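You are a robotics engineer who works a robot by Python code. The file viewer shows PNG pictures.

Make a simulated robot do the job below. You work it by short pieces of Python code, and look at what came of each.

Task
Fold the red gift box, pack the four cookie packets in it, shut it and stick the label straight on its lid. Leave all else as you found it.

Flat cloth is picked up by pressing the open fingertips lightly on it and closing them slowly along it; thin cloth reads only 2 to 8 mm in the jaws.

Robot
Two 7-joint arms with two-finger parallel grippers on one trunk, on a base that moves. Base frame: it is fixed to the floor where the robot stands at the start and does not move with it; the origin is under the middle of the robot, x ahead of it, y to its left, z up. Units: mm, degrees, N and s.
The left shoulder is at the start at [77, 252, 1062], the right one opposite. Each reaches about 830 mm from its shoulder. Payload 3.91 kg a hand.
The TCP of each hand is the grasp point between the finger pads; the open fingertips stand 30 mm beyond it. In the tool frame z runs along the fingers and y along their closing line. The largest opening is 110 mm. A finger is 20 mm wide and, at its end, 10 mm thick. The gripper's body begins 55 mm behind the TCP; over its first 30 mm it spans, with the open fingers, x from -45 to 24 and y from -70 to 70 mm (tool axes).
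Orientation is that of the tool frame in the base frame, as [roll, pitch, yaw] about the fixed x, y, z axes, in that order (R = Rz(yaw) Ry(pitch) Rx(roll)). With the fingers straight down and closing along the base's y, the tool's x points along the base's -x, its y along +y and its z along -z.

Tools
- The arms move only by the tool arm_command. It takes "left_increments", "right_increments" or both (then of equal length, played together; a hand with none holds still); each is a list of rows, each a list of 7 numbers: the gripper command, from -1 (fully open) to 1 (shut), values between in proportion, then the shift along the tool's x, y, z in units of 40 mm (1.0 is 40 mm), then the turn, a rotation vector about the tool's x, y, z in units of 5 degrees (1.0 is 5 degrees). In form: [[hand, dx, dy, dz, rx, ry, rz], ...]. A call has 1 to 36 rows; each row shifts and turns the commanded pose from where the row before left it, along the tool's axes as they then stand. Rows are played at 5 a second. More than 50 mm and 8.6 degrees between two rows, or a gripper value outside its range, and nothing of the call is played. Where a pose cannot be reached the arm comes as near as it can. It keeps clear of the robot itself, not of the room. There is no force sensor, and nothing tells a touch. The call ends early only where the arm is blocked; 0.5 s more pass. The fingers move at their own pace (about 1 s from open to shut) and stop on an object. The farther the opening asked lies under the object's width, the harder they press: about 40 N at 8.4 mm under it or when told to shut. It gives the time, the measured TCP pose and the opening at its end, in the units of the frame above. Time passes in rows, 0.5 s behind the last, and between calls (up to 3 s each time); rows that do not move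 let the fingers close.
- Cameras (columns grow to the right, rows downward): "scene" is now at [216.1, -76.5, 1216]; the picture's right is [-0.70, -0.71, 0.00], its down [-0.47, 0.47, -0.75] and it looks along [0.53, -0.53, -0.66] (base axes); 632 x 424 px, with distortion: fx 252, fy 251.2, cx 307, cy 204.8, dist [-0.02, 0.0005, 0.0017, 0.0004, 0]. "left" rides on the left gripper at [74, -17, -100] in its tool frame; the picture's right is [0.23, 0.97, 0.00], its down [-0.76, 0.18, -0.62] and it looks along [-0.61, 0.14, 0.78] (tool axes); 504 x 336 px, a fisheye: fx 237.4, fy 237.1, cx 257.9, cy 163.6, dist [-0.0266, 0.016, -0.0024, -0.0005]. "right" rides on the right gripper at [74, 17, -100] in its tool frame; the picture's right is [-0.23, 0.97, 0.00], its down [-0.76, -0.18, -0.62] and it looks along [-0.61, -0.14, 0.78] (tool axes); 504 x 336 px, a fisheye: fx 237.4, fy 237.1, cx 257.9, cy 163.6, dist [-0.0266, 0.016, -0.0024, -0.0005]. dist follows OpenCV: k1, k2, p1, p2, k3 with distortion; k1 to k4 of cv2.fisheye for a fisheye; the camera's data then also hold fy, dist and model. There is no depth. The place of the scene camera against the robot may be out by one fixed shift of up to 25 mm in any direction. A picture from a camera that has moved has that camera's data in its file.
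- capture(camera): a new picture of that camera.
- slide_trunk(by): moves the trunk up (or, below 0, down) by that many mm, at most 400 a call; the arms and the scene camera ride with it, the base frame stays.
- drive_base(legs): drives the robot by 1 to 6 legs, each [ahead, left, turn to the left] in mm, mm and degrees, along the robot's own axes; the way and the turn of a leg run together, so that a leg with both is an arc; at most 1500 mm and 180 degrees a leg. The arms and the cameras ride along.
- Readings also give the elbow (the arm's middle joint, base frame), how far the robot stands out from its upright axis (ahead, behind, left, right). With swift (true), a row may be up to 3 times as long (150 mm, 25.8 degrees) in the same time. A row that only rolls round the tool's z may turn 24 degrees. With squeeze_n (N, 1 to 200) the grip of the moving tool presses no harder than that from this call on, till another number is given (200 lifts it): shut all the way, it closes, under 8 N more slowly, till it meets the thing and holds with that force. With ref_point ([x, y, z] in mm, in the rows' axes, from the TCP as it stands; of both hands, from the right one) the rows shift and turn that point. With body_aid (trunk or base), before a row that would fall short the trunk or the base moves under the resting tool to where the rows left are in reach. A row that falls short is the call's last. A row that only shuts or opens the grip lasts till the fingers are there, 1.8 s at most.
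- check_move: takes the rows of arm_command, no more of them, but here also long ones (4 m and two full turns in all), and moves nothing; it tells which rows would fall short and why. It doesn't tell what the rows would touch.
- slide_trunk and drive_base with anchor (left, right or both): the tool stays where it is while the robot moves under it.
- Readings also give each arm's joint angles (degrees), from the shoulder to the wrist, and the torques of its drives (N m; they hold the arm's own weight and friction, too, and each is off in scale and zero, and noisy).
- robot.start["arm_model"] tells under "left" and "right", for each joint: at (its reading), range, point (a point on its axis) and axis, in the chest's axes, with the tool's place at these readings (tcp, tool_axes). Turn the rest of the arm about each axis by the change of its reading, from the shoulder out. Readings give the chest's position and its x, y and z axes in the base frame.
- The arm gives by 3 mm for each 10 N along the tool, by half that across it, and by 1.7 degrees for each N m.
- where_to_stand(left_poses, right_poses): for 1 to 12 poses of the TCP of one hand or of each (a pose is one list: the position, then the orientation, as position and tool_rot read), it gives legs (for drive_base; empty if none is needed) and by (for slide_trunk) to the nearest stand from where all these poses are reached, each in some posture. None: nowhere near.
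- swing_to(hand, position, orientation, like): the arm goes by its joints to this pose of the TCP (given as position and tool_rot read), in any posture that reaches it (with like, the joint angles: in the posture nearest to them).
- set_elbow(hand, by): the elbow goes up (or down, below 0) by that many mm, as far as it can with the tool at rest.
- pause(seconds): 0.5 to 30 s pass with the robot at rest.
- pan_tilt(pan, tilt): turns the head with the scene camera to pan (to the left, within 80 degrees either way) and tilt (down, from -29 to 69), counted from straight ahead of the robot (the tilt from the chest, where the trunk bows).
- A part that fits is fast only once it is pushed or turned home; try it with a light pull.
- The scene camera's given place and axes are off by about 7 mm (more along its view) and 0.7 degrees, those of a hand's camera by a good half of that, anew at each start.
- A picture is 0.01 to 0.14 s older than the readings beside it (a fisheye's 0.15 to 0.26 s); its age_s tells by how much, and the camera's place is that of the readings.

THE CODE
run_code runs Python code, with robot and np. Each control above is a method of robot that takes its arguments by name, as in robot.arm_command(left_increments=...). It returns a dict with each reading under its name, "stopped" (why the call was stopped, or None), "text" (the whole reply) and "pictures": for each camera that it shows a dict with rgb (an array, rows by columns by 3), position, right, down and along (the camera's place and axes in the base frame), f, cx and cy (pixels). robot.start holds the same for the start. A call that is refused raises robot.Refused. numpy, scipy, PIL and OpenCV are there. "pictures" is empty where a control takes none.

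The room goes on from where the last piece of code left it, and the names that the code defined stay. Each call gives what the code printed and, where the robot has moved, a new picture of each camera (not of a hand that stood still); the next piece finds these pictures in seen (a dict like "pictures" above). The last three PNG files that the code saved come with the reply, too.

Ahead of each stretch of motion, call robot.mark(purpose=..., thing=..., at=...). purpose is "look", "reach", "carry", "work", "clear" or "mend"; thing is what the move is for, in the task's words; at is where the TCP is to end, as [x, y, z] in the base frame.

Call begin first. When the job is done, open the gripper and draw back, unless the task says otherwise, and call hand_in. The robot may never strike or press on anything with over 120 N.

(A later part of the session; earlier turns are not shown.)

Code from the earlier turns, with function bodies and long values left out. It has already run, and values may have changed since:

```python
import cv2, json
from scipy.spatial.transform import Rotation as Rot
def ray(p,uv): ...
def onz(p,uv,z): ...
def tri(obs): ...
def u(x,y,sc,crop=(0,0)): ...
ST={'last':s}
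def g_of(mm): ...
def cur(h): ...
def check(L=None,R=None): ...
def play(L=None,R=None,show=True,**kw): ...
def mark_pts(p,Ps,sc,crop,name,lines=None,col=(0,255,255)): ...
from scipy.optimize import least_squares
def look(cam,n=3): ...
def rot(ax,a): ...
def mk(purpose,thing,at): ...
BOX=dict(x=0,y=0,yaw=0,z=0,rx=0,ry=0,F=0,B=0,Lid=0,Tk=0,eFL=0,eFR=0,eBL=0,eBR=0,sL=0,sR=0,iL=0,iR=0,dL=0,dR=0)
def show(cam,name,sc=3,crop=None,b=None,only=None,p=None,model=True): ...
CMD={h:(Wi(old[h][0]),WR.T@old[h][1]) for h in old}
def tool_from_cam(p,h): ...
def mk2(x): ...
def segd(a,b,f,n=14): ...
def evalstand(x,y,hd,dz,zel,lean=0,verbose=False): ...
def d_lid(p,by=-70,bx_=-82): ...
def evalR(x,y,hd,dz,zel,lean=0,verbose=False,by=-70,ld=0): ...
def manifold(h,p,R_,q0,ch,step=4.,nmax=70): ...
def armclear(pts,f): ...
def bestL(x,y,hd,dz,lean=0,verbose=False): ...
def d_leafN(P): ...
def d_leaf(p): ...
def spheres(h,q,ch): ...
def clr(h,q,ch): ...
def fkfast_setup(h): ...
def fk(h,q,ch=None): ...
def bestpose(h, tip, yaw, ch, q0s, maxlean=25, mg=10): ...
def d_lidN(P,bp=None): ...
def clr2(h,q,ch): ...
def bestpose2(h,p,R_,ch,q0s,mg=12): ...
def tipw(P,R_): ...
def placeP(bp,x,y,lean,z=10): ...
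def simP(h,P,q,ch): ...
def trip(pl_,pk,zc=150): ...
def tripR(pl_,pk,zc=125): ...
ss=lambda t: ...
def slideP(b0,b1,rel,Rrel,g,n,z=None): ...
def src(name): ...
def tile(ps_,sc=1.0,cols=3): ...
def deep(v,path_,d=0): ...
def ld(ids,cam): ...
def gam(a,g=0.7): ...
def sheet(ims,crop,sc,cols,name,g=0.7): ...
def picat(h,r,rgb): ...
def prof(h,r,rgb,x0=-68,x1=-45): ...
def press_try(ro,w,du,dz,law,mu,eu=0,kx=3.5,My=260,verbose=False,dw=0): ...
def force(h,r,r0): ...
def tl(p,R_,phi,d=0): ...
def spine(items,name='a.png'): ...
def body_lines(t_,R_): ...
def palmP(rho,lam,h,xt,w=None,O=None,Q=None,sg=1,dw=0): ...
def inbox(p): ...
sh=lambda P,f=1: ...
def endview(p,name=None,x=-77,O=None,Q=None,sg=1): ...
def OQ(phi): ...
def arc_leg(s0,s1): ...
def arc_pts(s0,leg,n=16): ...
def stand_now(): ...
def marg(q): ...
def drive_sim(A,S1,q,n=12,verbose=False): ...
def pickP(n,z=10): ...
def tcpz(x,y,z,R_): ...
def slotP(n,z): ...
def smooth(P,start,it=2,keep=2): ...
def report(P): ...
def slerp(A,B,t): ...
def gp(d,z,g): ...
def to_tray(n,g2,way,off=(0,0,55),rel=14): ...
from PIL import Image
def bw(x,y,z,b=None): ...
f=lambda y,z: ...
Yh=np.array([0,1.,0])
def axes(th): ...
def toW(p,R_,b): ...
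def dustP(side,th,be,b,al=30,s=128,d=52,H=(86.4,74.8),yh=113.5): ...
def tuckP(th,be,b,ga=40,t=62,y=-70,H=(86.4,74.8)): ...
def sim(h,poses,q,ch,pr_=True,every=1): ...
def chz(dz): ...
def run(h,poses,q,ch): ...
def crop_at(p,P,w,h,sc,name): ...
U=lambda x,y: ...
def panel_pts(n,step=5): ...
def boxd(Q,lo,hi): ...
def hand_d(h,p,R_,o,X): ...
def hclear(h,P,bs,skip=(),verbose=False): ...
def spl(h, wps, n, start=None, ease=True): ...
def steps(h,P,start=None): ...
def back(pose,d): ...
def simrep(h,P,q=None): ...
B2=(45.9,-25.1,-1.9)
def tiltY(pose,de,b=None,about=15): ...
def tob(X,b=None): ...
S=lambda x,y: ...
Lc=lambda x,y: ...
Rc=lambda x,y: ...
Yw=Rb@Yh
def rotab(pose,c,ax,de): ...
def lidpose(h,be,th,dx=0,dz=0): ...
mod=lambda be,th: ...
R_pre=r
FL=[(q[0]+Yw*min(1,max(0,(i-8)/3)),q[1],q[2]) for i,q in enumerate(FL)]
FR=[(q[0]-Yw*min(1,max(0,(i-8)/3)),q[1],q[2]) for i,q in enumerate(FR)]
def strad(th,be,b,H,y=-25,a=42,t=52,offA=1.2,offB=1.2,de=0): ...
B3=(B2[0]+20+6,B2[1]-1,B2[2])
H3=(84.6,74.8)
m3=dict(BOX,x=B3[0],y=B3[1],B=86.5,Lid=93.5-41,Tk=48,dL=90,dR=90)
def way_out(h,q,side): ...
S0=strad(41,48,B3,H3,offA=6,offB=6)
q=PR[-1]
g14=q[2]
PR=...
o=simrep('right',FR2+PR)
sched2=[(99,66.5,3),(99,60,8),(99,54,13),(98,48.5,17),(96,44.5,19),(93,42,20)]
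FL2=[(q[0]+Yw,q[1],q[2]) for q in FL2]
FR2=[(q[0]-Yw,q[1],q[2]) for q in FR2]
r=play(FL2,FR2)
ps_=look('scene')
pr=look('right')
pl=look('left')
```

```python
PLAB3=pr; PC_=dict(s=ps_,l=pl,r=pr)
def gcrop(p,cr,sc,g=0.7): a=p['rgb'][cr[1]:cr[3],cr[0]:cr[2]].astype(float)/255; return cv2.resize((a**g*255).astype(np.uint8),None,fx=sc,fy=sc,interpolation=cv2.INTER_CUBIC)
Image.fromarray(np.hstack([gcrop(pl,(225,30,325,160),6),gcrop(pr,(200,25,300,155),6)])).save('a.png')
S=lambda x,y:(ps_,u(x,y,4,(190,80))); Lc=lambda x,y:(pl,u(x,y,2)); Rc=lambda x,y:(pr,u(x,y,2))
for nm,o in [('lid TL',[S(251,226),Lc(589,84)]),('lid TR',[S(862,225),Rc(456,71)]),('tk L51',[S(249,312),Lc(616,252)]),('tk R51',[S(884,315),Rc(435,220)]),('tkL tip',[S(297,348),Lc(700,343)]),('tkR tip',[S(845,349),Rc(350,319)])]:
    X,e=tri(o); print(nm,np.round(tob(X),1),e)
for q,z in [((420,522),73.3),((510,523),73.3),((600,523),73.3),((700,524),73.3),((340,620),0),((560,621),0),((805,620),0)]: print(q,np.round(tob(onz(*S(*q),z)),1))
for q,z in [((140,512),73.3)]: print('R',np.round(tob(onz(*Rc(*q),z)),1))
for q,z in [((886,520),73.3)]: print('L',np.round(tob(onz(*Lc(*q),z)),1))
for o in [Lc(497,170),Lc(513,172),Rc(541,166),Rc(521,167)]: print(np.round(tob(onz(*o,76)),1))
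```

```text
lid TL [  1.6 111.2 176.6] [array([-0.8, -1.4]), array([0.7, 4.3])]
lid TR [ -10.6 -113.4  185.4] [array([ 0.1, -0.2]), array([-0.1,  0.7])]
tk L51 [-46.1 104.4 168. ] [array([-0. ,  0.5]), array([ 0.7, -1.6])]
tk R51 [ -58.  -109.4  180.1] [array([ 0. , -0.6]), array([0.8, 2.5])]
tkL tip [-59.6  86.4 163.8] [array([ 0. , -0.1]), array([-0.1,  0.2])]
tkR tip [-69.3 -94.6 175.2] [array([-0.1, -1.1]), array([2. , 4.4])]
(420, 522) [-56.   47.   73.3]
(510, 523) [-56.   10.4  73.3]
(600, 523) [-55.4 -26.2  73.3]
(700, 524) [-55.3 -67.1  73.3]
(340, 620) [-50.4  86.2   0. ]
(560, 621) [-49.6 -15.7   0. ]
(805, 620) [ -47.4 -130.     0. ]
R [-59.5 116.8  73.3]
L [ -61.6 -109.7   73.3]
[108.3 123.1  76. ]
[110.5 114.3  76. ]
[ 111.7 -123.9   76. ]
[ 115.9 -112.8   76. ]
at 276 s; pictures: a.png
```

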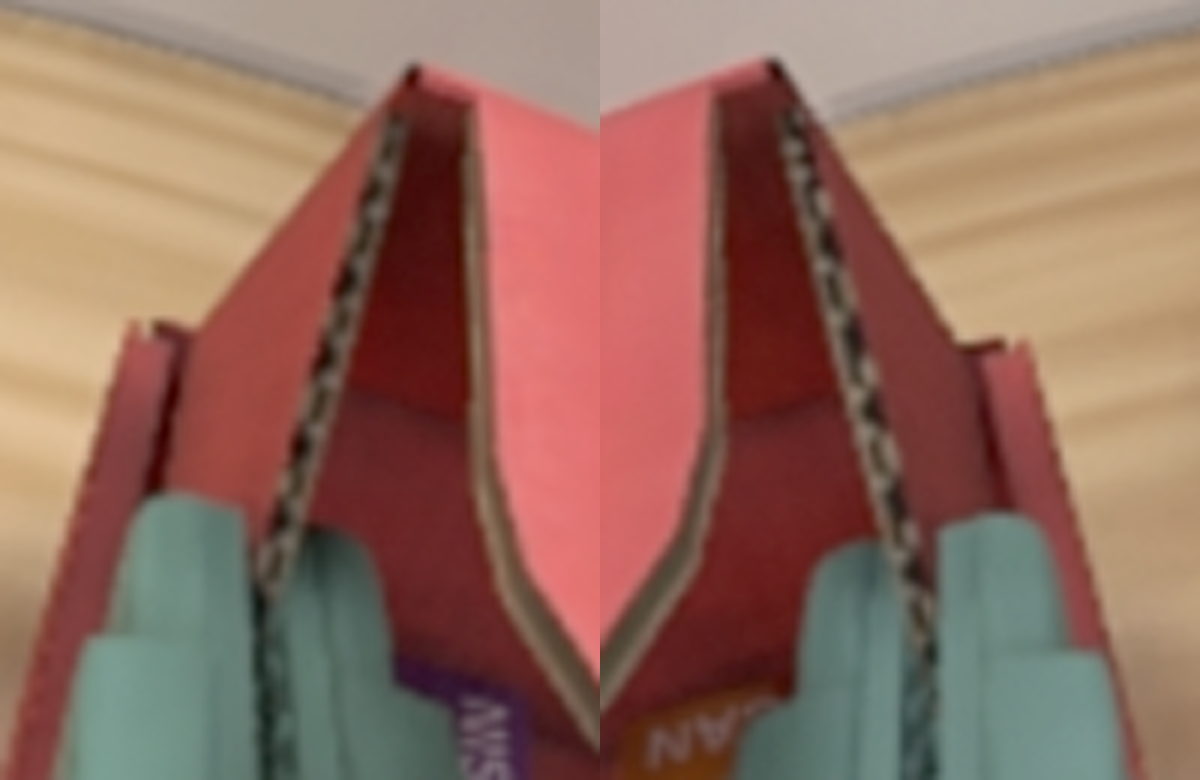

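```python
c3=bw(31,0,0,B2); B3=(c3[0],c3[1],-1.4); H3=(79.6,74.8)
m3=dict(BOX,x=B3[0],y=B3[1],yaw=B3[2],B=90,Lid=48,Tk=50,dL=90,dR=90); BOX.update(m3)
S0=strad(42,50,B3,H3,y=-22,a=38,t=52,offA=6,offB=6)
PR=way_out('right',cur('right'),-1); q=PR[-1]; g14=q[2]
PR+=spl('right',[(q[0]-Yw*38+[4,0,22],slerp(q[1],S0[1],0.17),g14),(q[0]-Yw*45+[12,0,85],slerp(q[1],S0[1],0.45),g_of(40)),(S0[0]-Yw*38+[-4,0,38],slerp(q[1],S0[1],0.85),S0[2]),S0],None,start=q)
o=simrep('right',PR); print(hclear('right',PR,m3)); print(check(None,PR)['text'])
# hand to hand distance
def hand_pts(h,p,R_,o):
    sg=-1 if h=='left' else 1; L=[[x,y,z] for x in(-45,0,24) for y in np.linspace(-70,70,7) for z in(-55,-85,-125)]+[[x,s*(o/2+8),z] for x in(-10,10) for s in(-1,1) for z in(30,0,-30)]
    L+=[np.array(c)+r_*np.array(d) for c,r_ in(([74,17*sg,-107],28),([0,0,-190],58)) for d in np.r_[np.eye(3),-np.eye(3)]]
    return p+np.array(L,float)@R_.T
def hh(PL,PR):
    n=max(len(PL),len(PR)); out=[]
    for i in range(n):
        a,b=PL[min(i,len(PL)-1)],PR[min(i,len(PR)-1)]; f,b_=hand_d('left',a[0],a[1],(1-a[2])*55,hand_pts('right',b[0],b[1],(1-b[2])*55)); f2,b2=hand_d('right',b[0],b[1],(1-b[2])*55,hand_pts('left',a[0],a[1],(1-a[2])*55)); out.append(min(f.min(),b_.min(),f2.min(),b2.min()))
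    return np.round(out)
print(hh([cur('left')],PR))
```

```text
right 20 steps [24.7  7.5] err 0.3 marg 1 leaf 336 minJ6 46 end [ 146.    4. -105.   54.  -53.  102.  -42.]
{'fdR': (1.7, 0), 'fLid': (5.0, 19), 'fTk': (5.4, 19), 'bTk': (6.2, 0), 'fsR': (29.6, 0), 'fiR': (29.8, 0)}
every row is in reach
[ 71.  73.  85. 102. 124. 137. 145. 155. 166. 175. 174. 165. 151. 134. 117. 102.  90.  79.  64.  55.]
at 276 s; pictures: scene
```

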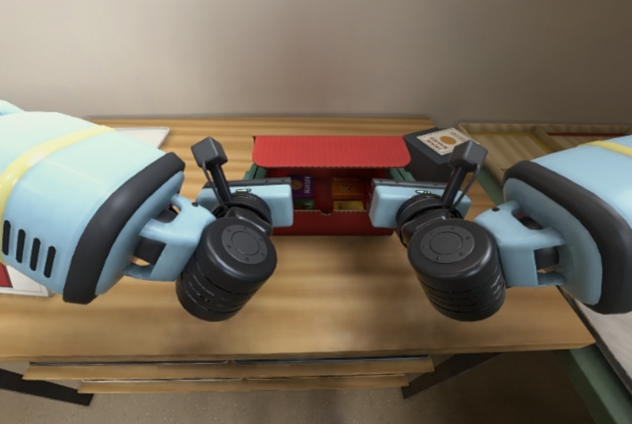

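```python
S0=strad(42,50,B3,H3,y=-8,a=38,t=52,offA=6,offB=6)
PR=way_out('right',cur('right'),-1); q=PR[-1]
PR+=spl('right',[(q[0]-Yw*38+[4,0,22],slerp(q[1],S0[1],0.17),g14),(q[0]-Yw*45+[12,0,85],slerp(q[1],S0[1],0.45),g_of(40)),(S0[0]-Yw*44+[-4,0,38],slerp(q[1],S0[1],0.85),S0[2]),S0],None,start=q)
print(hclear('right',PR,m3),hh([cur('left')],PR)[-3:],check(None,PR)['text'])
mk('reach','tuck flap of the red gift box',S0[0])
r=play(None,PR)
ps_=look('scene'); pr=look('right'); pl=look('left')
show('scene','a.png',4,(190,60,460,280),p=ps_,only=['Lid','Tk','F']); show('right','b.png',2,p=pr,only=['Lid','Tk','F']); show('left','c.png',2,p=pl,only=['Lid','Tk','F']);
```

```text
{'fdR': (1.7, 0), 'fLid': (5.0, 19), 'fTk': (5.4, 19), 'bTk': (6.2, 0), 'fsR': (29.6, 0), 'fiR': (29.8, 0)} [71. 53. 43.] every row is in reach
["right joints allow a turn about the tool's z of: [230.0, -130.0]"]
left pos [ 18.6  83.3 125.1] open 1.5 err [ 0.3 -1.1  1.9] [ 0.1 -0.3  0.1] J [145.5, 20.9, -124.6, 129.0, -159.6, 92.3, 127.6] elb [-138.  344.  337.] tq [14.64, 0.58, 5.79, -0.67, 0.01, 0.18, 0.04]
right pos [ 36.4 -32.9 197.2] open 86.7 err [-1.1  0.2  0.3] [-0.  -0.3 -0.2] J [141.5, 2.4, -96.5, 52.4, -60.9, 105.6, -38.7] elb [-144. -241.  334.] tq [21.23, 2.29, 5.85, -2.04, 0.14, -0.03, 0.01]
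at 281 s; pictures: scene, right, a.png, b.png, c.png
```

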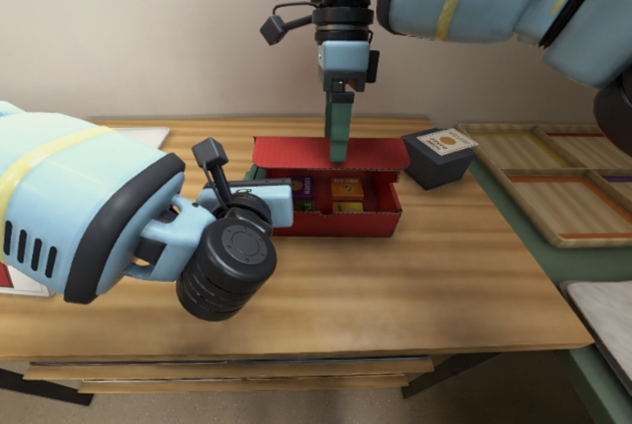

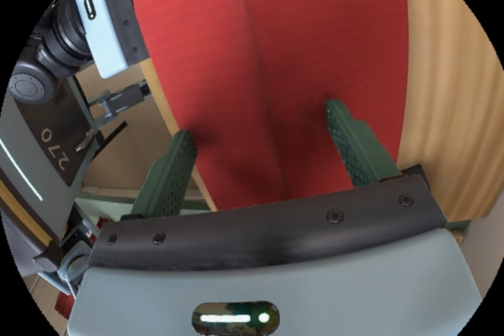

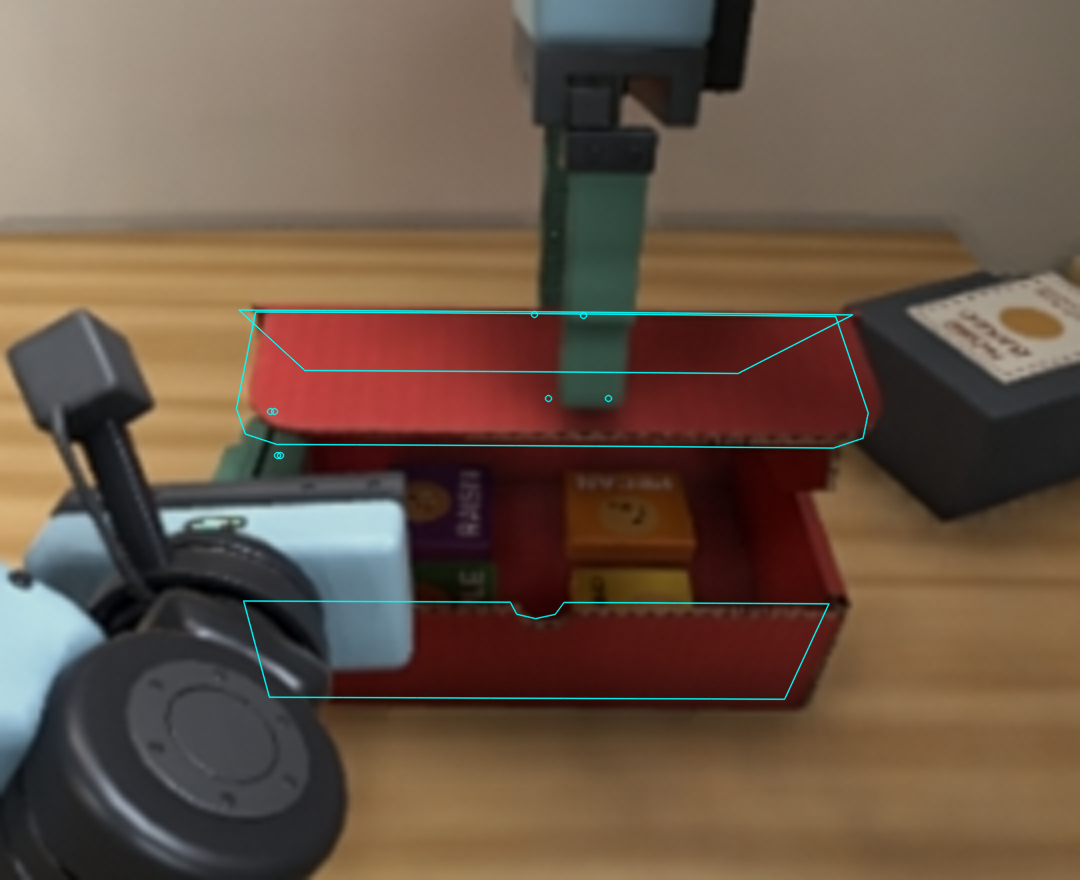

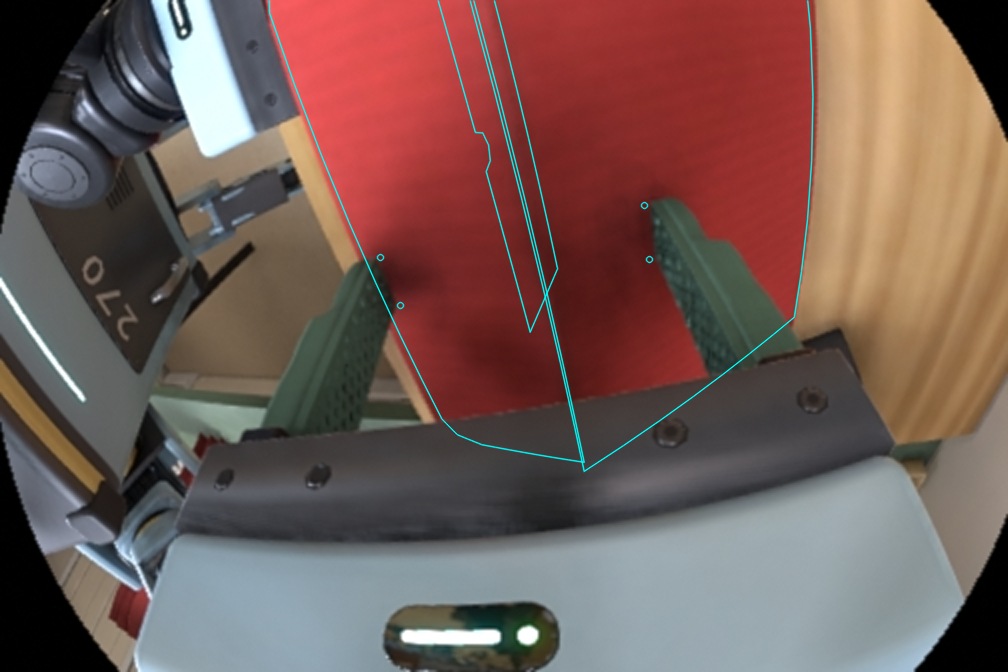

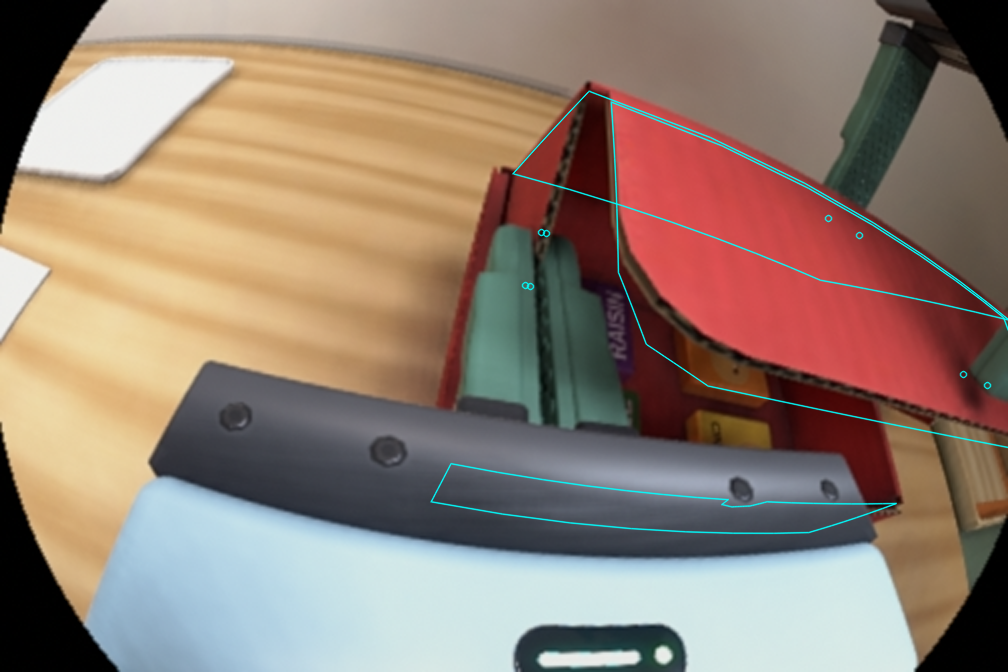

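```python
Image.fromarray(np.clip((cv2.resize(pr['rgb'],None,fx=2,fy=2,interpolation=cv2.INTER_CUBIC)[...,0].astype(float)-110)*2.6,0,255).astype(np.uint8)).save('a.png')
mark_pts(pl,[],4,(270,20,504,280),'b.png')
PL=way_out('left',cur('left'),1); q=PL[-1]
RLp=rot('z',-38)@rot('y',14)@q[1]; pLp=np.array([-30,185,165.])
PL+=spl('left',[(q[0]+Yw*40+[-2,0,8],slerp(q[1],RLp,0.3),g14),(pLp,RLp,g14)],None,start=q)
o=simrep('left',PL); print(hclear('left',PL,m3),hh(PL,[cur('right')]),check(PL,None)['text'],np.round(o[-1][3]))
```

```text
left 10 steps [21.3  6.5] err 20.5 marg 1 leaf 94 minJ6 30 end [ 167.   67. -133.  139. -134.   30.   66.]
{'fdL': (1.2, 0), 'bTk': (6.6, 0), 'fTk': (21.4, 0), 'fsL': (29.0, 0), 'fiL': (29.3, 0), 'fLid': (34.1, 0)} [ 43.  48.  64.  81. 107. 128. 148. 167. 173. 174.] left hand would fall short: row 6 (row 6: joint 1, 3, 5 at its end (1 is at the shoulder); short by 17.0 mm and 7.0 degrees; another posture of the arm reaches the last pose; with body_aid the robot looks for a place from which the rows are in reach) [-309.  554.  314.]
at 281 s; pictures: scene, a.png, b.png
```

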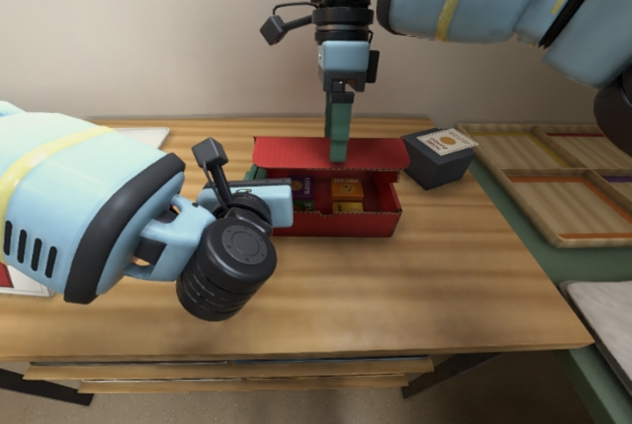

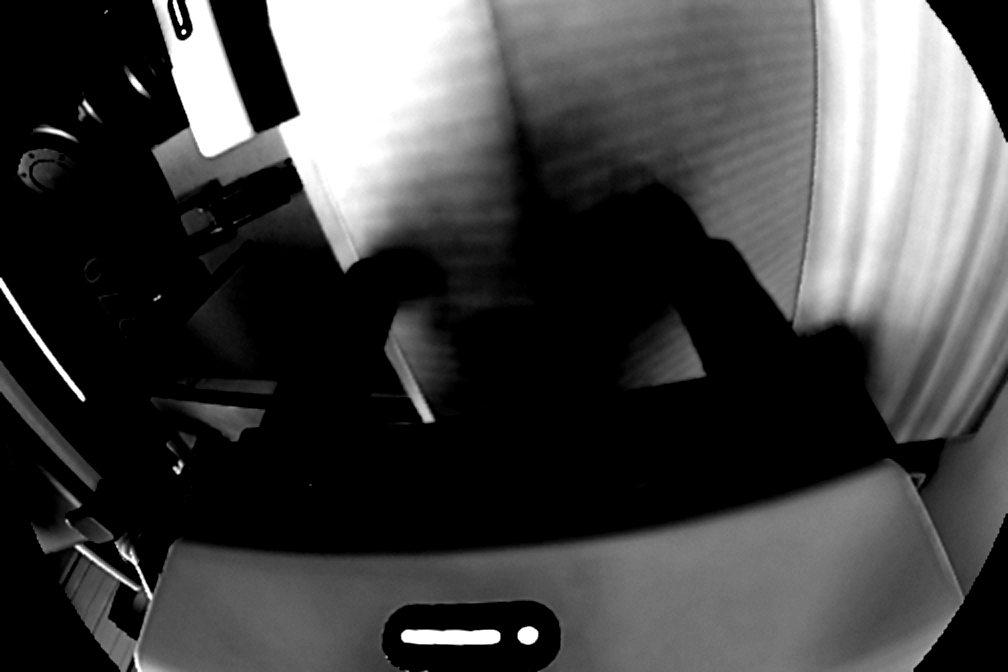

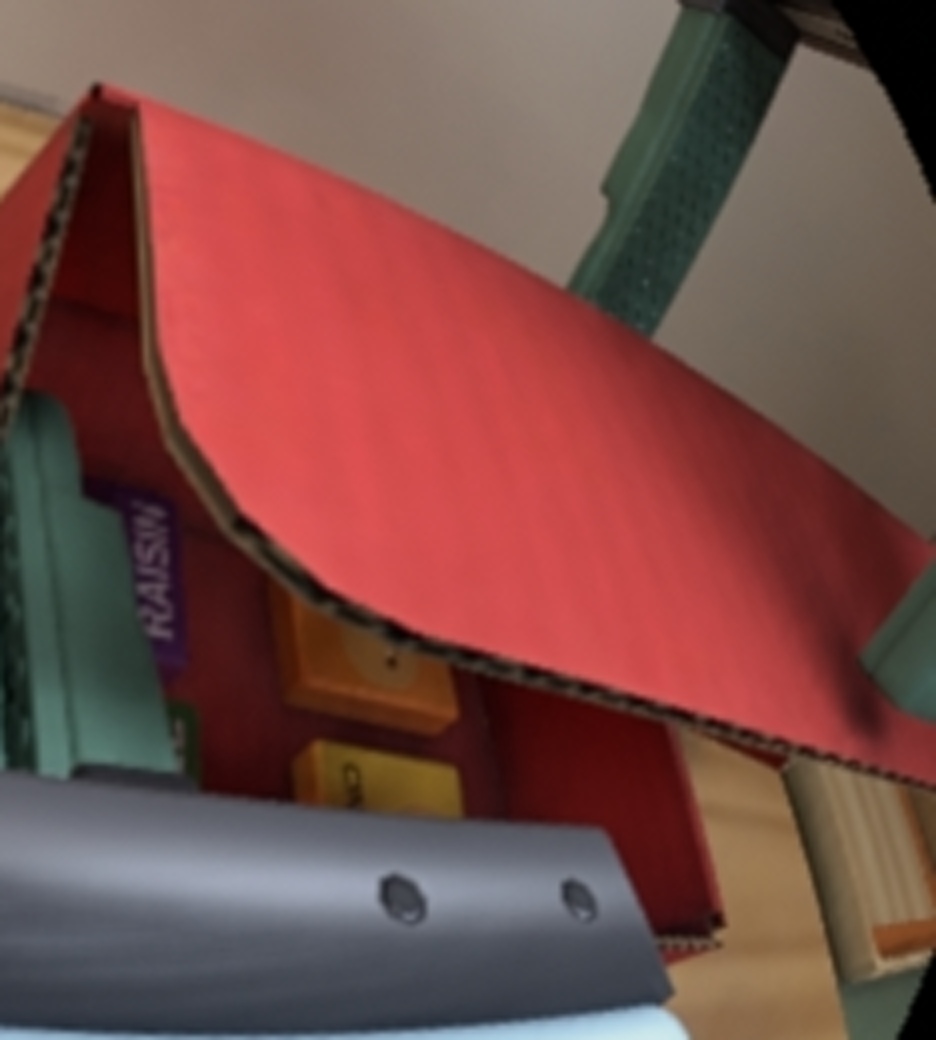

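```python
def fitline(obs,x0,z0,b,yaw=None):
    Rb_=rot('z',b[2]); rays=[(Rb_.T@(p['position']-[b[0],b[1],0]),Rb_.T@ray(p,uv)) for p,uv in obs]
    def f(v):
        k=v[2] if yaw is None else yaw; d=np.array([-np.sin(np.radians(k)),np.cos(np.radians(k)),0]); o=[]
        for c,r_ in rays: n=np.cross(d,r_); o.append((np.array([v[0],0,v[1]])-c)@n/np.linalg.norm(n))
        return np.r_[o,v[2]*0.01]
    so=least_squares(f,[x0,z0,0]); return np.round(so.x,1),np.round(so.fun[:-1],1)
Rc=lambda x,y:(pr,u(x,y,2)); Lc=lambda x,y:(pl,u(x,y,4,(270,20)))
print('crease',fitline([Rc(490,0),Rc(510,80),Rc(525,160),Lc(140,100),Lc(400,205),Lc(700,368),Lc(930,540)],-35,179,B3))
print('tip',fitline([Rc(272,20),Rc(300,120),Rc(358,255),Rc(432,415),Lc(410,640),Lc(600,690),Lc(800,750),Lc(930,783)],-103,170,B3))
for q in [(817,50),(812,200),(797,315)]: print(np.round(tob(onz(*Rc(*q),75.5),B3),1))
print(np.round(tob(onz(*Lc(718,938),73.5),B3),1))
pt,Rt=tool_from_cam(pr,'right'); print(pt-CMD['right'][0],[np.round(tob(pt+Rt@[0,s*43.4,30],B3),1) for s in(-1,1)])
for pLp,yw,pt_ in [([-5,190,185.],-35,22),([10,200,200.],-45,25),([5,175,175.],-30,18)]:
    PL=way_out('left',cur('left'),1); q=PL[-1]; RLp=rot('z',yw)@rot('y',pt_)@q[1]
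    PL+=spl('left',[(q[0]+Yw*38+[6,0,16],slerp(q[1],RLp,0.35),g14),(np.array(pLp),RLp,g14)],None,start=q)
    o=simrep('left',PL); print(hclear('left',PL,m3),check(PL,None)['text'],np.round(o[-1][3]))
```

```text
crease (array([-31.9, 179.5,   0.1]), array([ 0.5,  0.3, -0.8, -0.3, -0.2,  0.3,  0.2]))
tip (array([-101.4,  173.3,   -0.9]), array([ 1. , -0.9,  0.2, -0.3, -0.3, -0.1, -0.3,  0.7]))
[81.9 38.6 75.5]
[ 80.8 -37.4  75.5]
[  80.8 -111.4   75.5]
[ -88.9 -122.    73.5]
[ 0.39 -0.89 -0.26] [array([-87.8,  -8.9, 177.2]), array([ -3.3,  -8.8, 157.7])]
left 10 steps [19.4  6.6] err 0.5 marg 1 leaf 89 minJ6 36 end [ 168.   62. -128.  131. -110.   36.   52.]
{'fdL': (1.2, 0), 'bTk': (6.6, 0), 'fTk': (20.1, 3), 'fsL': (29.0, 0), 'fiL': (29.3, 0), 'fLid': (34.1, 0)} every row is in reach [-294.  538.  337.]
left 11 steps [18.9  7.1] err 2.2 marg 1 leaf 69 minJ6 32 end [ 166.   63. -124.  122.  -82.   36.   18.]
{'fdL': (1.2, 0), 'bTk': (6.6, 0), 'fTk': (20.7, 3), 'fsL': (29.0, 0), 'fiL': (29.3, 0), 'fLid': (34.1, 0)} every row is in reach [-294.  540.  332.]
left 9 steps [22.1  6.7] err 0.0 marg 2 leaf 104 minJ6 36 end [ 168.   57. -132.  133. -131.   36.   76.]
{'fdL': (1.2, 0), 'bTk': (6.6, 0), 'fTk': (20.7, 3), 'fsL': (29.0, 0), 'fiL': (29.3, 0), 'fLid': (34.1, 0)} every row is in reach [-276.  520.  354.]
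at 281 s; pictures: scene
```

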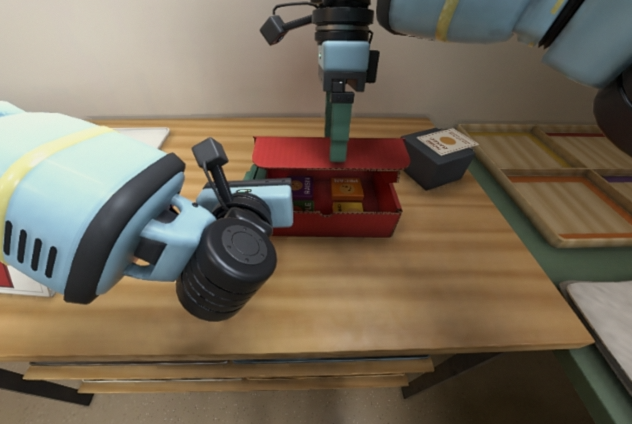

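```python
H3=(81.0,74.8); SP=dict(y=-8,a=40,t=52)
S1=strad(42,49,B3,H3,**SP); print((1-S1[2])*55)
PL=way_out('left',cur('left'),1); q=PL[-1]; RLp=rot('z',-36)@rot('y',22)@q[1]
PL+=spl('left',[(q[0]+Yw*38+[6,0,16],slerp(q[1],RLp,0.35),g14),(np.array([0,188,185.]),RLp,g14)],None,start=q)
PL=[cur('left')]*2+PL
print(check(PL,[S1])['text'])
mk('clear','left dust flap of the red gift box',PL[-1][0])
r=play(PL,[S1])
ps_=look('scene'); pr=look('right'); pl=look('left')
show('scene','a.png',4,(190,60,460,280),p=ps_,model=False); show('right','b.png',2,p=pr,only=['Lid','Tk','F']); show('left','c.png',2,p=pl);
```

```text
84.85773969362022
every row is in reach
["left joints allow a turn about the tool's z of: [220.0, -130.0]", "right joints allow a turn about the tool's z of: [230.0, -130.0]"]
left pos [ -0.1 189.2 186.3] open 14.1 err [-0.1  1.2  1.3] [-0.1  0.  -0.1] J [162.8, 63.2, -121.9, 129.6, -108.1, 37.4, 47.6] elb [-289.  541.  324.] tq [12.72, -5.49, 7.42, -1.37, -0.27, -0.63, -0.19]
right pos [ 38.2 -33.1 191.8] open 84.9 err [-0.6  0.1 -0.6] [ 0.2  0.1 -0.2] J [140.9, 1.9, -96.5, 50.9, -60.6, 106.4, -39.3] elb [-144. -235.  328.] tq [20.36, 1.9, 5.32, -1.83, 0.13, 0.19, -0.03]
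at 284 s; pictures: scene, right, left, a.png, b.png, c.png
```

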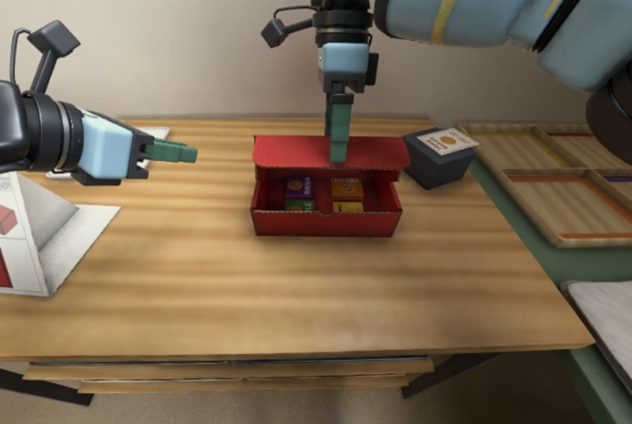

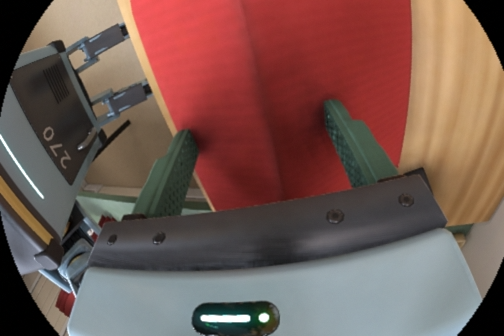

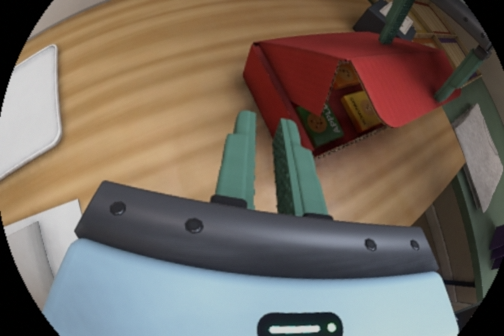

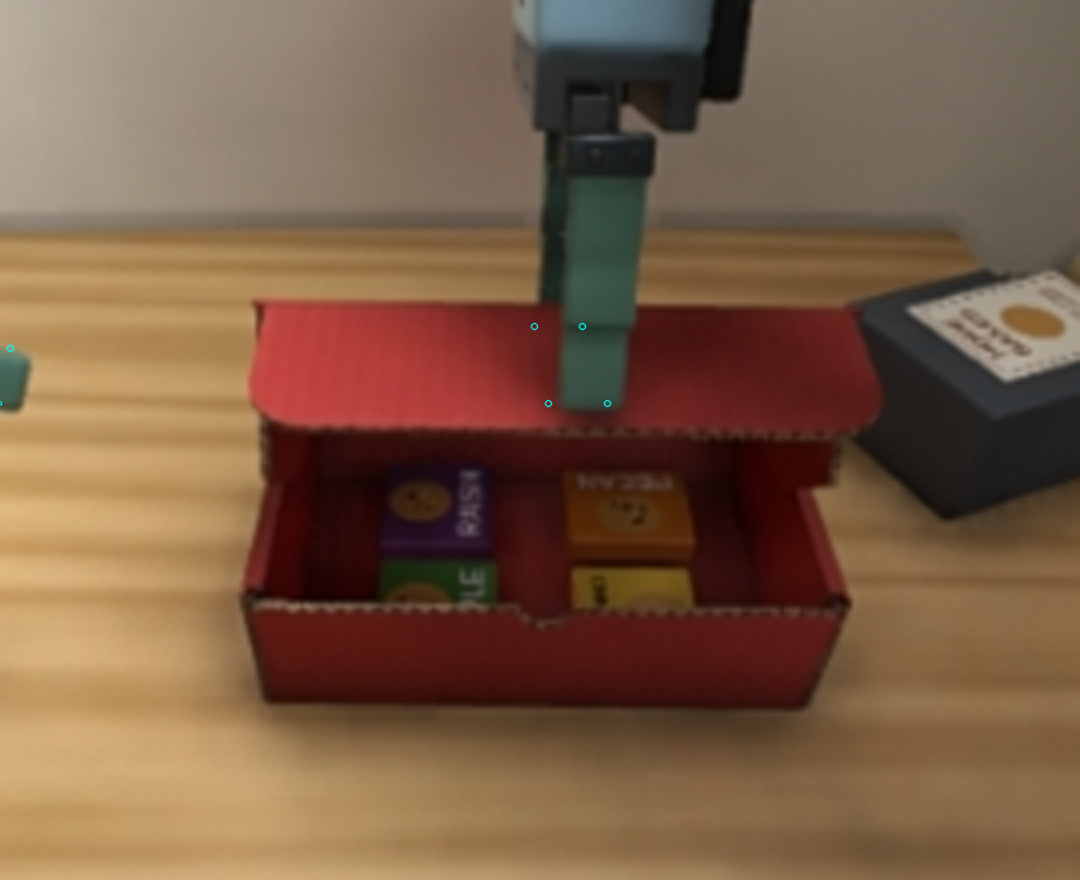

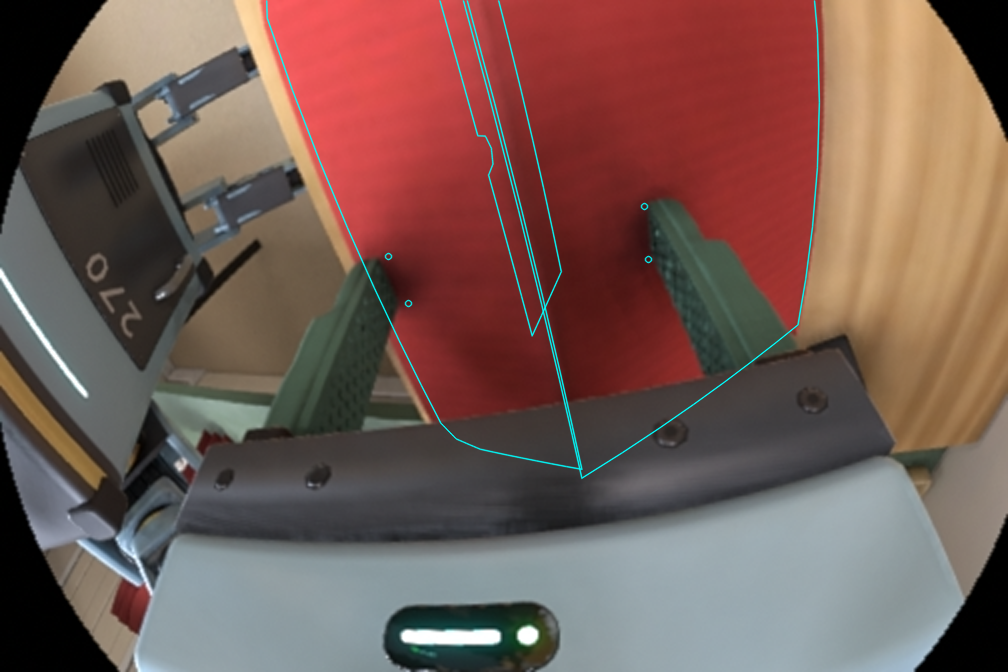

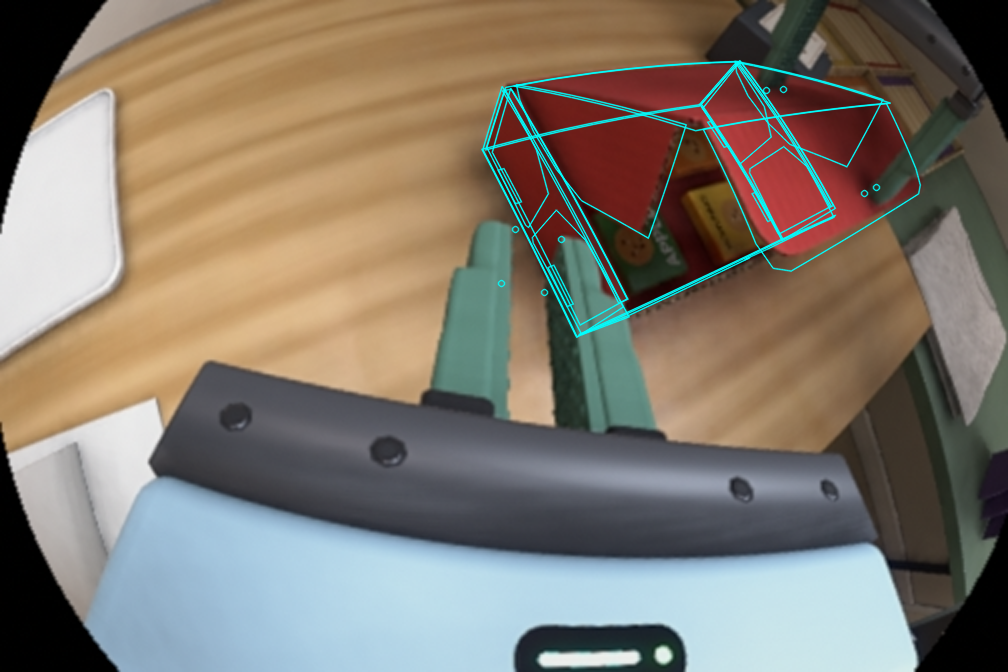

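```python
sc3=[(40.5,58.5),(38.5,66.5),(36.5,73.5),(34.5,80.5),(32.8,87),(31.3,93),(30,99),(29,104.5)]
F=[strad(t_,b_,B3,H3,**SP) for t_,b_ in sc3]; print([round((1-q[2])*55,1) for q in F],steps('right',F),check(None,F)['text'],hh([cur('left')],F))
mk('work','tuck flap of the red gift box',F[-1][0]); R_pre=ST['last']
r=play(None,F[:5])
ps_=look('scene'); pr=look('right'); pl=look('left')
mm=dict(m3,Lid=90-sc3[4][0],Tk=sc3[4][1])
show('scene','a.png',4,(190,60,460,280),p=ps_,model=False); show('right','b.png',2,p=pr,b=mm,only=['Lid','Tk','F']); show('left','c.png',4,(230,0,504,200),p=pl,b=mm,only=['Lid','Tk','F','base','dL']);
```

```text
[81.7, 78.5, 75.5, 72.2, 68.9, 65.6, 62.2, 59.0] [9. 7.] every row is in reach [143. 135. 123. 112. 103.  96.  90.  87.]
["right joints allow a turn about the tool's z of: [190.0, -150.0]"]
left pos [ -0.4 189.1 186.3] open 14.1 err [-0.4  1.1  1.3] [-0.1  0.  -0.1] J [163.0, 63.2, -121.8, 129.5, -107.9, 37.6, 47.6] elb [-289.  541.  324.] tq [12.69, -6.1, 7.05, -1.8, -0.29, -0.7, 0.01]
right pos [ 17.2 -32.8 157.9] open 69.3 err [-2.2 -0.1  1.3] [-0.1  0.1  0.2] J [147.7, 15.1, -102.7, 92.7, -82.5, 78.9, -15.0] elb [-162. -311.  359.] tq [17.08, 1.1, 6.96, -3.78, -0.54, -0.15, -0.07]
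at 285 s; pictures: scene, right, a.png, b.png, c.png
```

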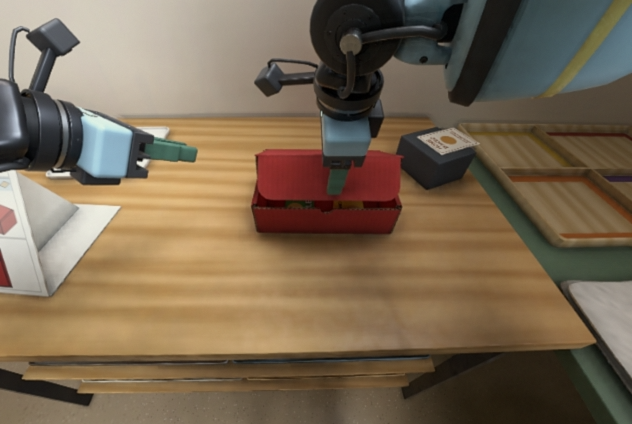

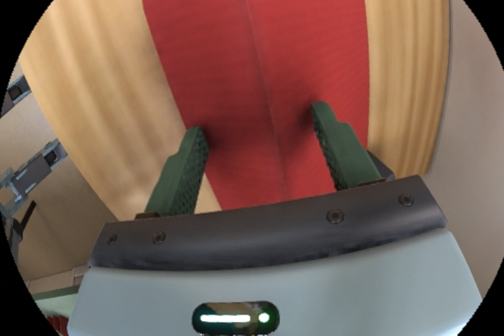

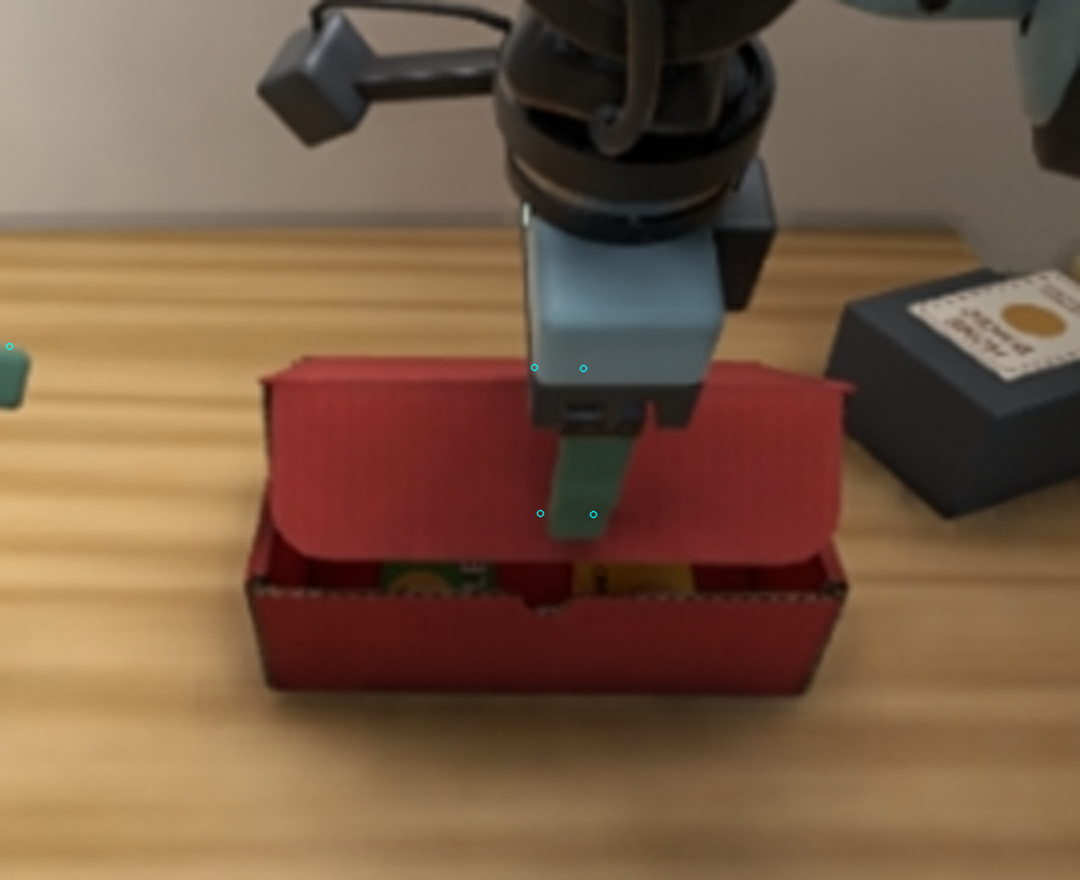

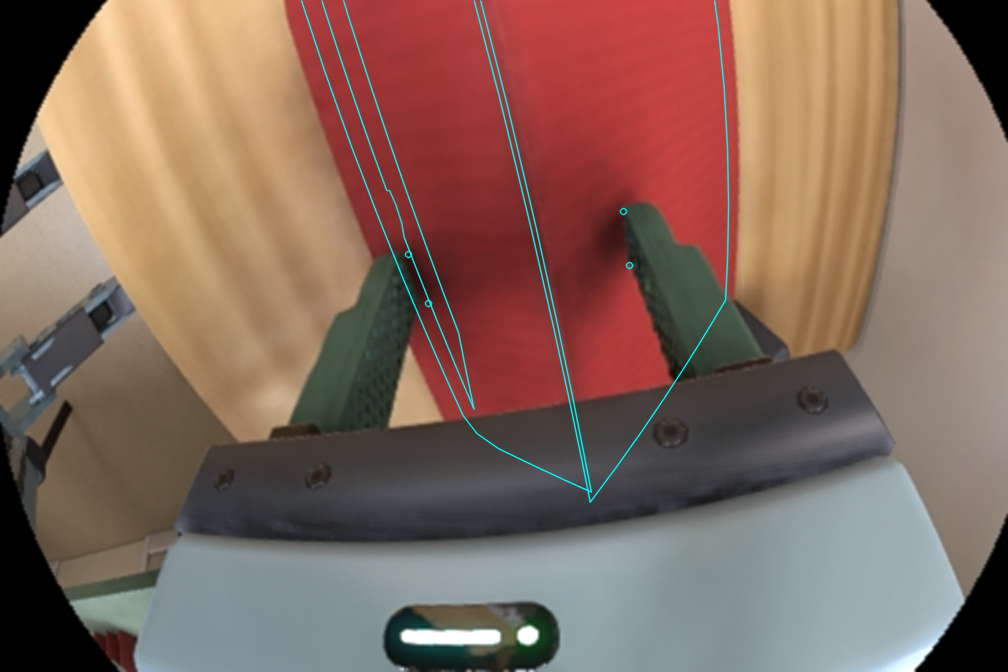

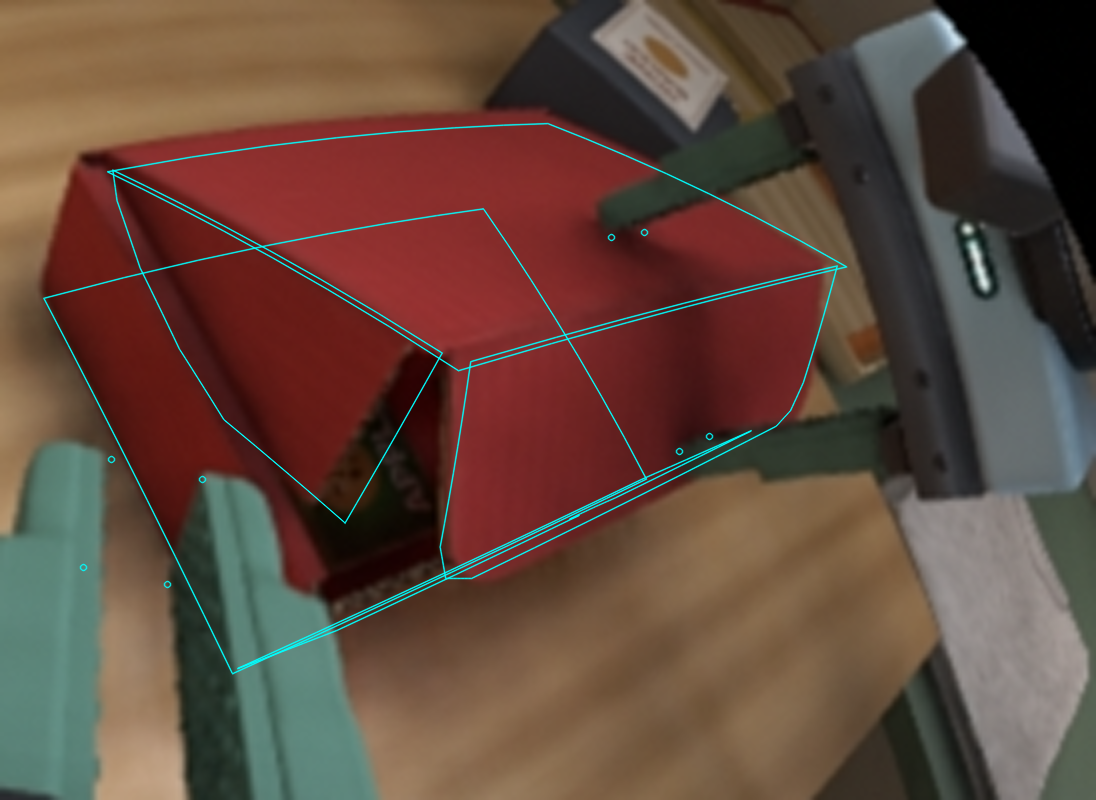

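```python
Rc=lambda x,y:(pr,u(x,y,2)); Lc=lambda x,y:(pl,u(x,y,4,(230,0))); S=lambda x,y:(ps_,u(x,y,4,(190,60)))
cre=fitline([Rc(497,5),Rc(520,110),Rc(545,230),Rc(570,385),Lc(452,350),Lc(640,303),Lc(830,262),S(275,380),S(840,385)],-45,160,B3); print('crease',cre)
tip=fitline([Rc(286,5),Rc(325,135),Rc(378,262),Rc(445,415),Lc(500,577),Lc(600,528),Lc(690,480),S(330,559),S(780,564)],-90,105,B3); print('tip',tip)
for o in [Rc(731,10),Rc(740,150),Rc(735,295),Lc(115,150),Lc(330,118),Lc(545,108),S(305,358),S(755,362)]: print('hinge',np.round(tob(onz(*o,76),B3),1))
for o in [Lc(340,606),Lc(400,585),Lc(440,568),S(270,592),S(500,595),S(820,596)]: print('Ftop',np.round(tob(onz(*o,73.5),B3),1))
for o in [S(272,689),S(550,692),S(803,693)]: print('Fbot',np.round(tob(onz(*o,0),B3),1))
pt,Rt=tool_from_cam(pr,'right'); print(pt-CMD['right'][0],[np.round(tob(pt+Rt@[0,s*34.6,30],B3),1) for s in(-1,1)])
Image.fromarray(gcrop(pl,(290,60,470,180),6,0.6)).save('a.png')
```

```text
crease (array([-46.5, 152.8,  -0.6]), array([ 0.2, -0.1, -0.3, -1.8,  0.6,  0.7,  1. , -0.6,  0.3]))
tip (array([-94.9, 105.3,  -0.7]), array([-0.5, -1.7, -0.5, -0.8,  0.9,  1.1,  2.2, -0.7, -0.1]))
hinge [87.7 55.9 76. ]
hinge [ 87.1 -17.9  76. ]
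hinge [  86.1 -111.6   76. ]
hinge [ 86.7 107.5  76. ]
hinge [88.2 14.4 76. ]
hinge [  87.5 -117.7   76. ]
hinge [ 85.3 113.7  76. ]
hinge [  84.6 -122.6   76. ]
Ftop [-79.7 115.5  73.5]
Ftop [-81.4  93.6  73.5]
Ftop [-81.8  77.3  73.5]
Ftop [-82.1 109.4  73.5]
Ftop [-83.2  15.3  73.5]
Ftop [ -82.7 -116.2   73.5]
Fbot [-74.8 119.1   0. ]
Fbot [-75.9 -10.4   0. ]
Fbot [ -75.8 -128.9    0. ]
[-2.06 -0.62  0.12] [array([-83.3,  -8.9, 117.7]), array([-17.3,  -8.5, 138.5])]
at 285 s; pictures: a.png
```

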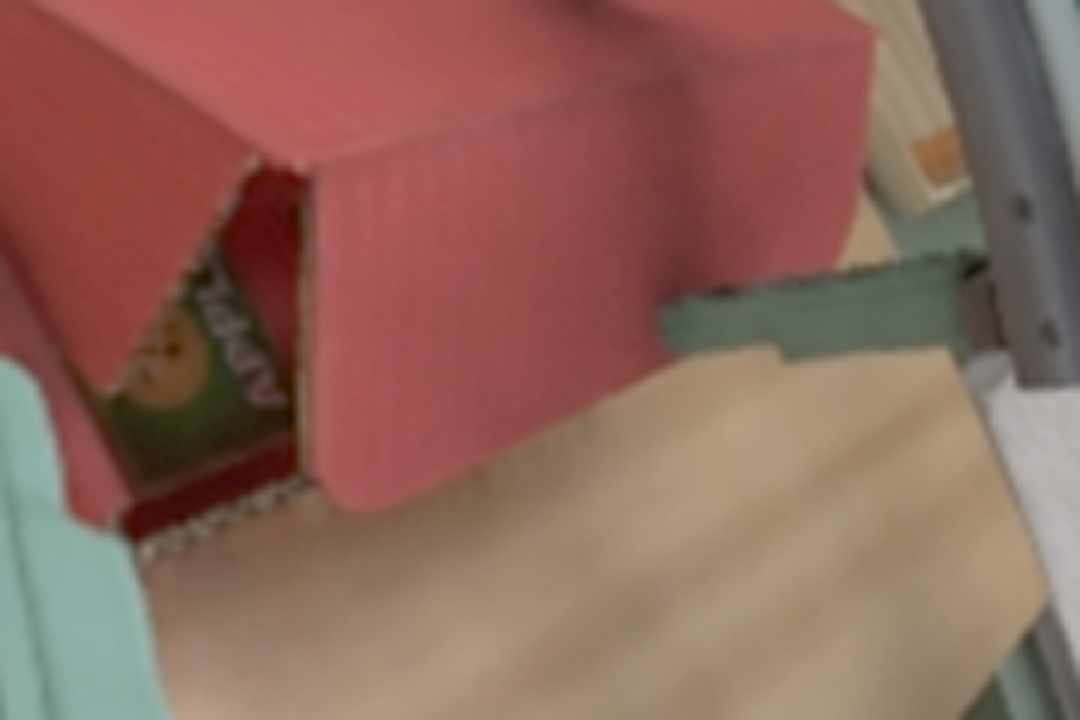

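```python
H3=(87.8,74.6); SP=dict(y=-8,a=34,t=51,offA=2.2,offB=1.0)
q=strad(30.2,76,B3,H3,**SP); print(np.round(q[0]-CMD['right'][0],1),(1-q[2])*55,np.degrees(Rot.from_matrix(q[1].T@CMD['right'][1]).magnitude()))
sc3=[(30.2,84),(30.2,91),(30.1,97.5),(30,104)]
F=[strad(t_,b_,B3,H3,**SP) for t_,b_ in sc3]; print([round((1-q[2])*55,1) for q in F],steps('right',F),check(None,F)['text'])
r=play(None,F)
ps_=look('scene'); pr=look('right'); pl=look('left')
show('scene','a.png',4,(190,60,460,280),p=ps_,model=False); show('right','b.png',2,p=pr,model=False); Image.fromarray(gcrop(pl,(230,0,504,200),4,0.7)).save('c.png')
```

```text
[-1.   0.  -0.6] 69.8890202246541 0.3896213610272657
[66.5, 63.2, 60.0, 56.6] [4.  4.9] every row is in reach
["right joints allow a turn about the tool's z of: [190.0, -170.0]"]
left pos [ -0.4 188.9 186.3] open 14.1 err [-0.4  0.9  1.3] [-0. -0. -0.] J [161.2, 63.5, -120.1, 129.6, -108.3, 38.3, 47.4] elb [-286.  543.  320.] tq [13.26, -4.88, 7.01, -1.6, -0.3, -0.83, -0.08]
right pos [ 17.9 -32.7 144.9] open 56.2 err [-1.9 -0.   0.3] [ 0.   0.3 -0. ] J [150.6, 16.0, -108.6, 106.6, -103.7, 72.0, 3.3] elb [-173. -317.  370.] tq [16.78, 1.27, 6.72, -3.76, -0.67, 0.08, -0.06]
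at 287 s; pictures: scene, right, a.png, b.png, c.png
```

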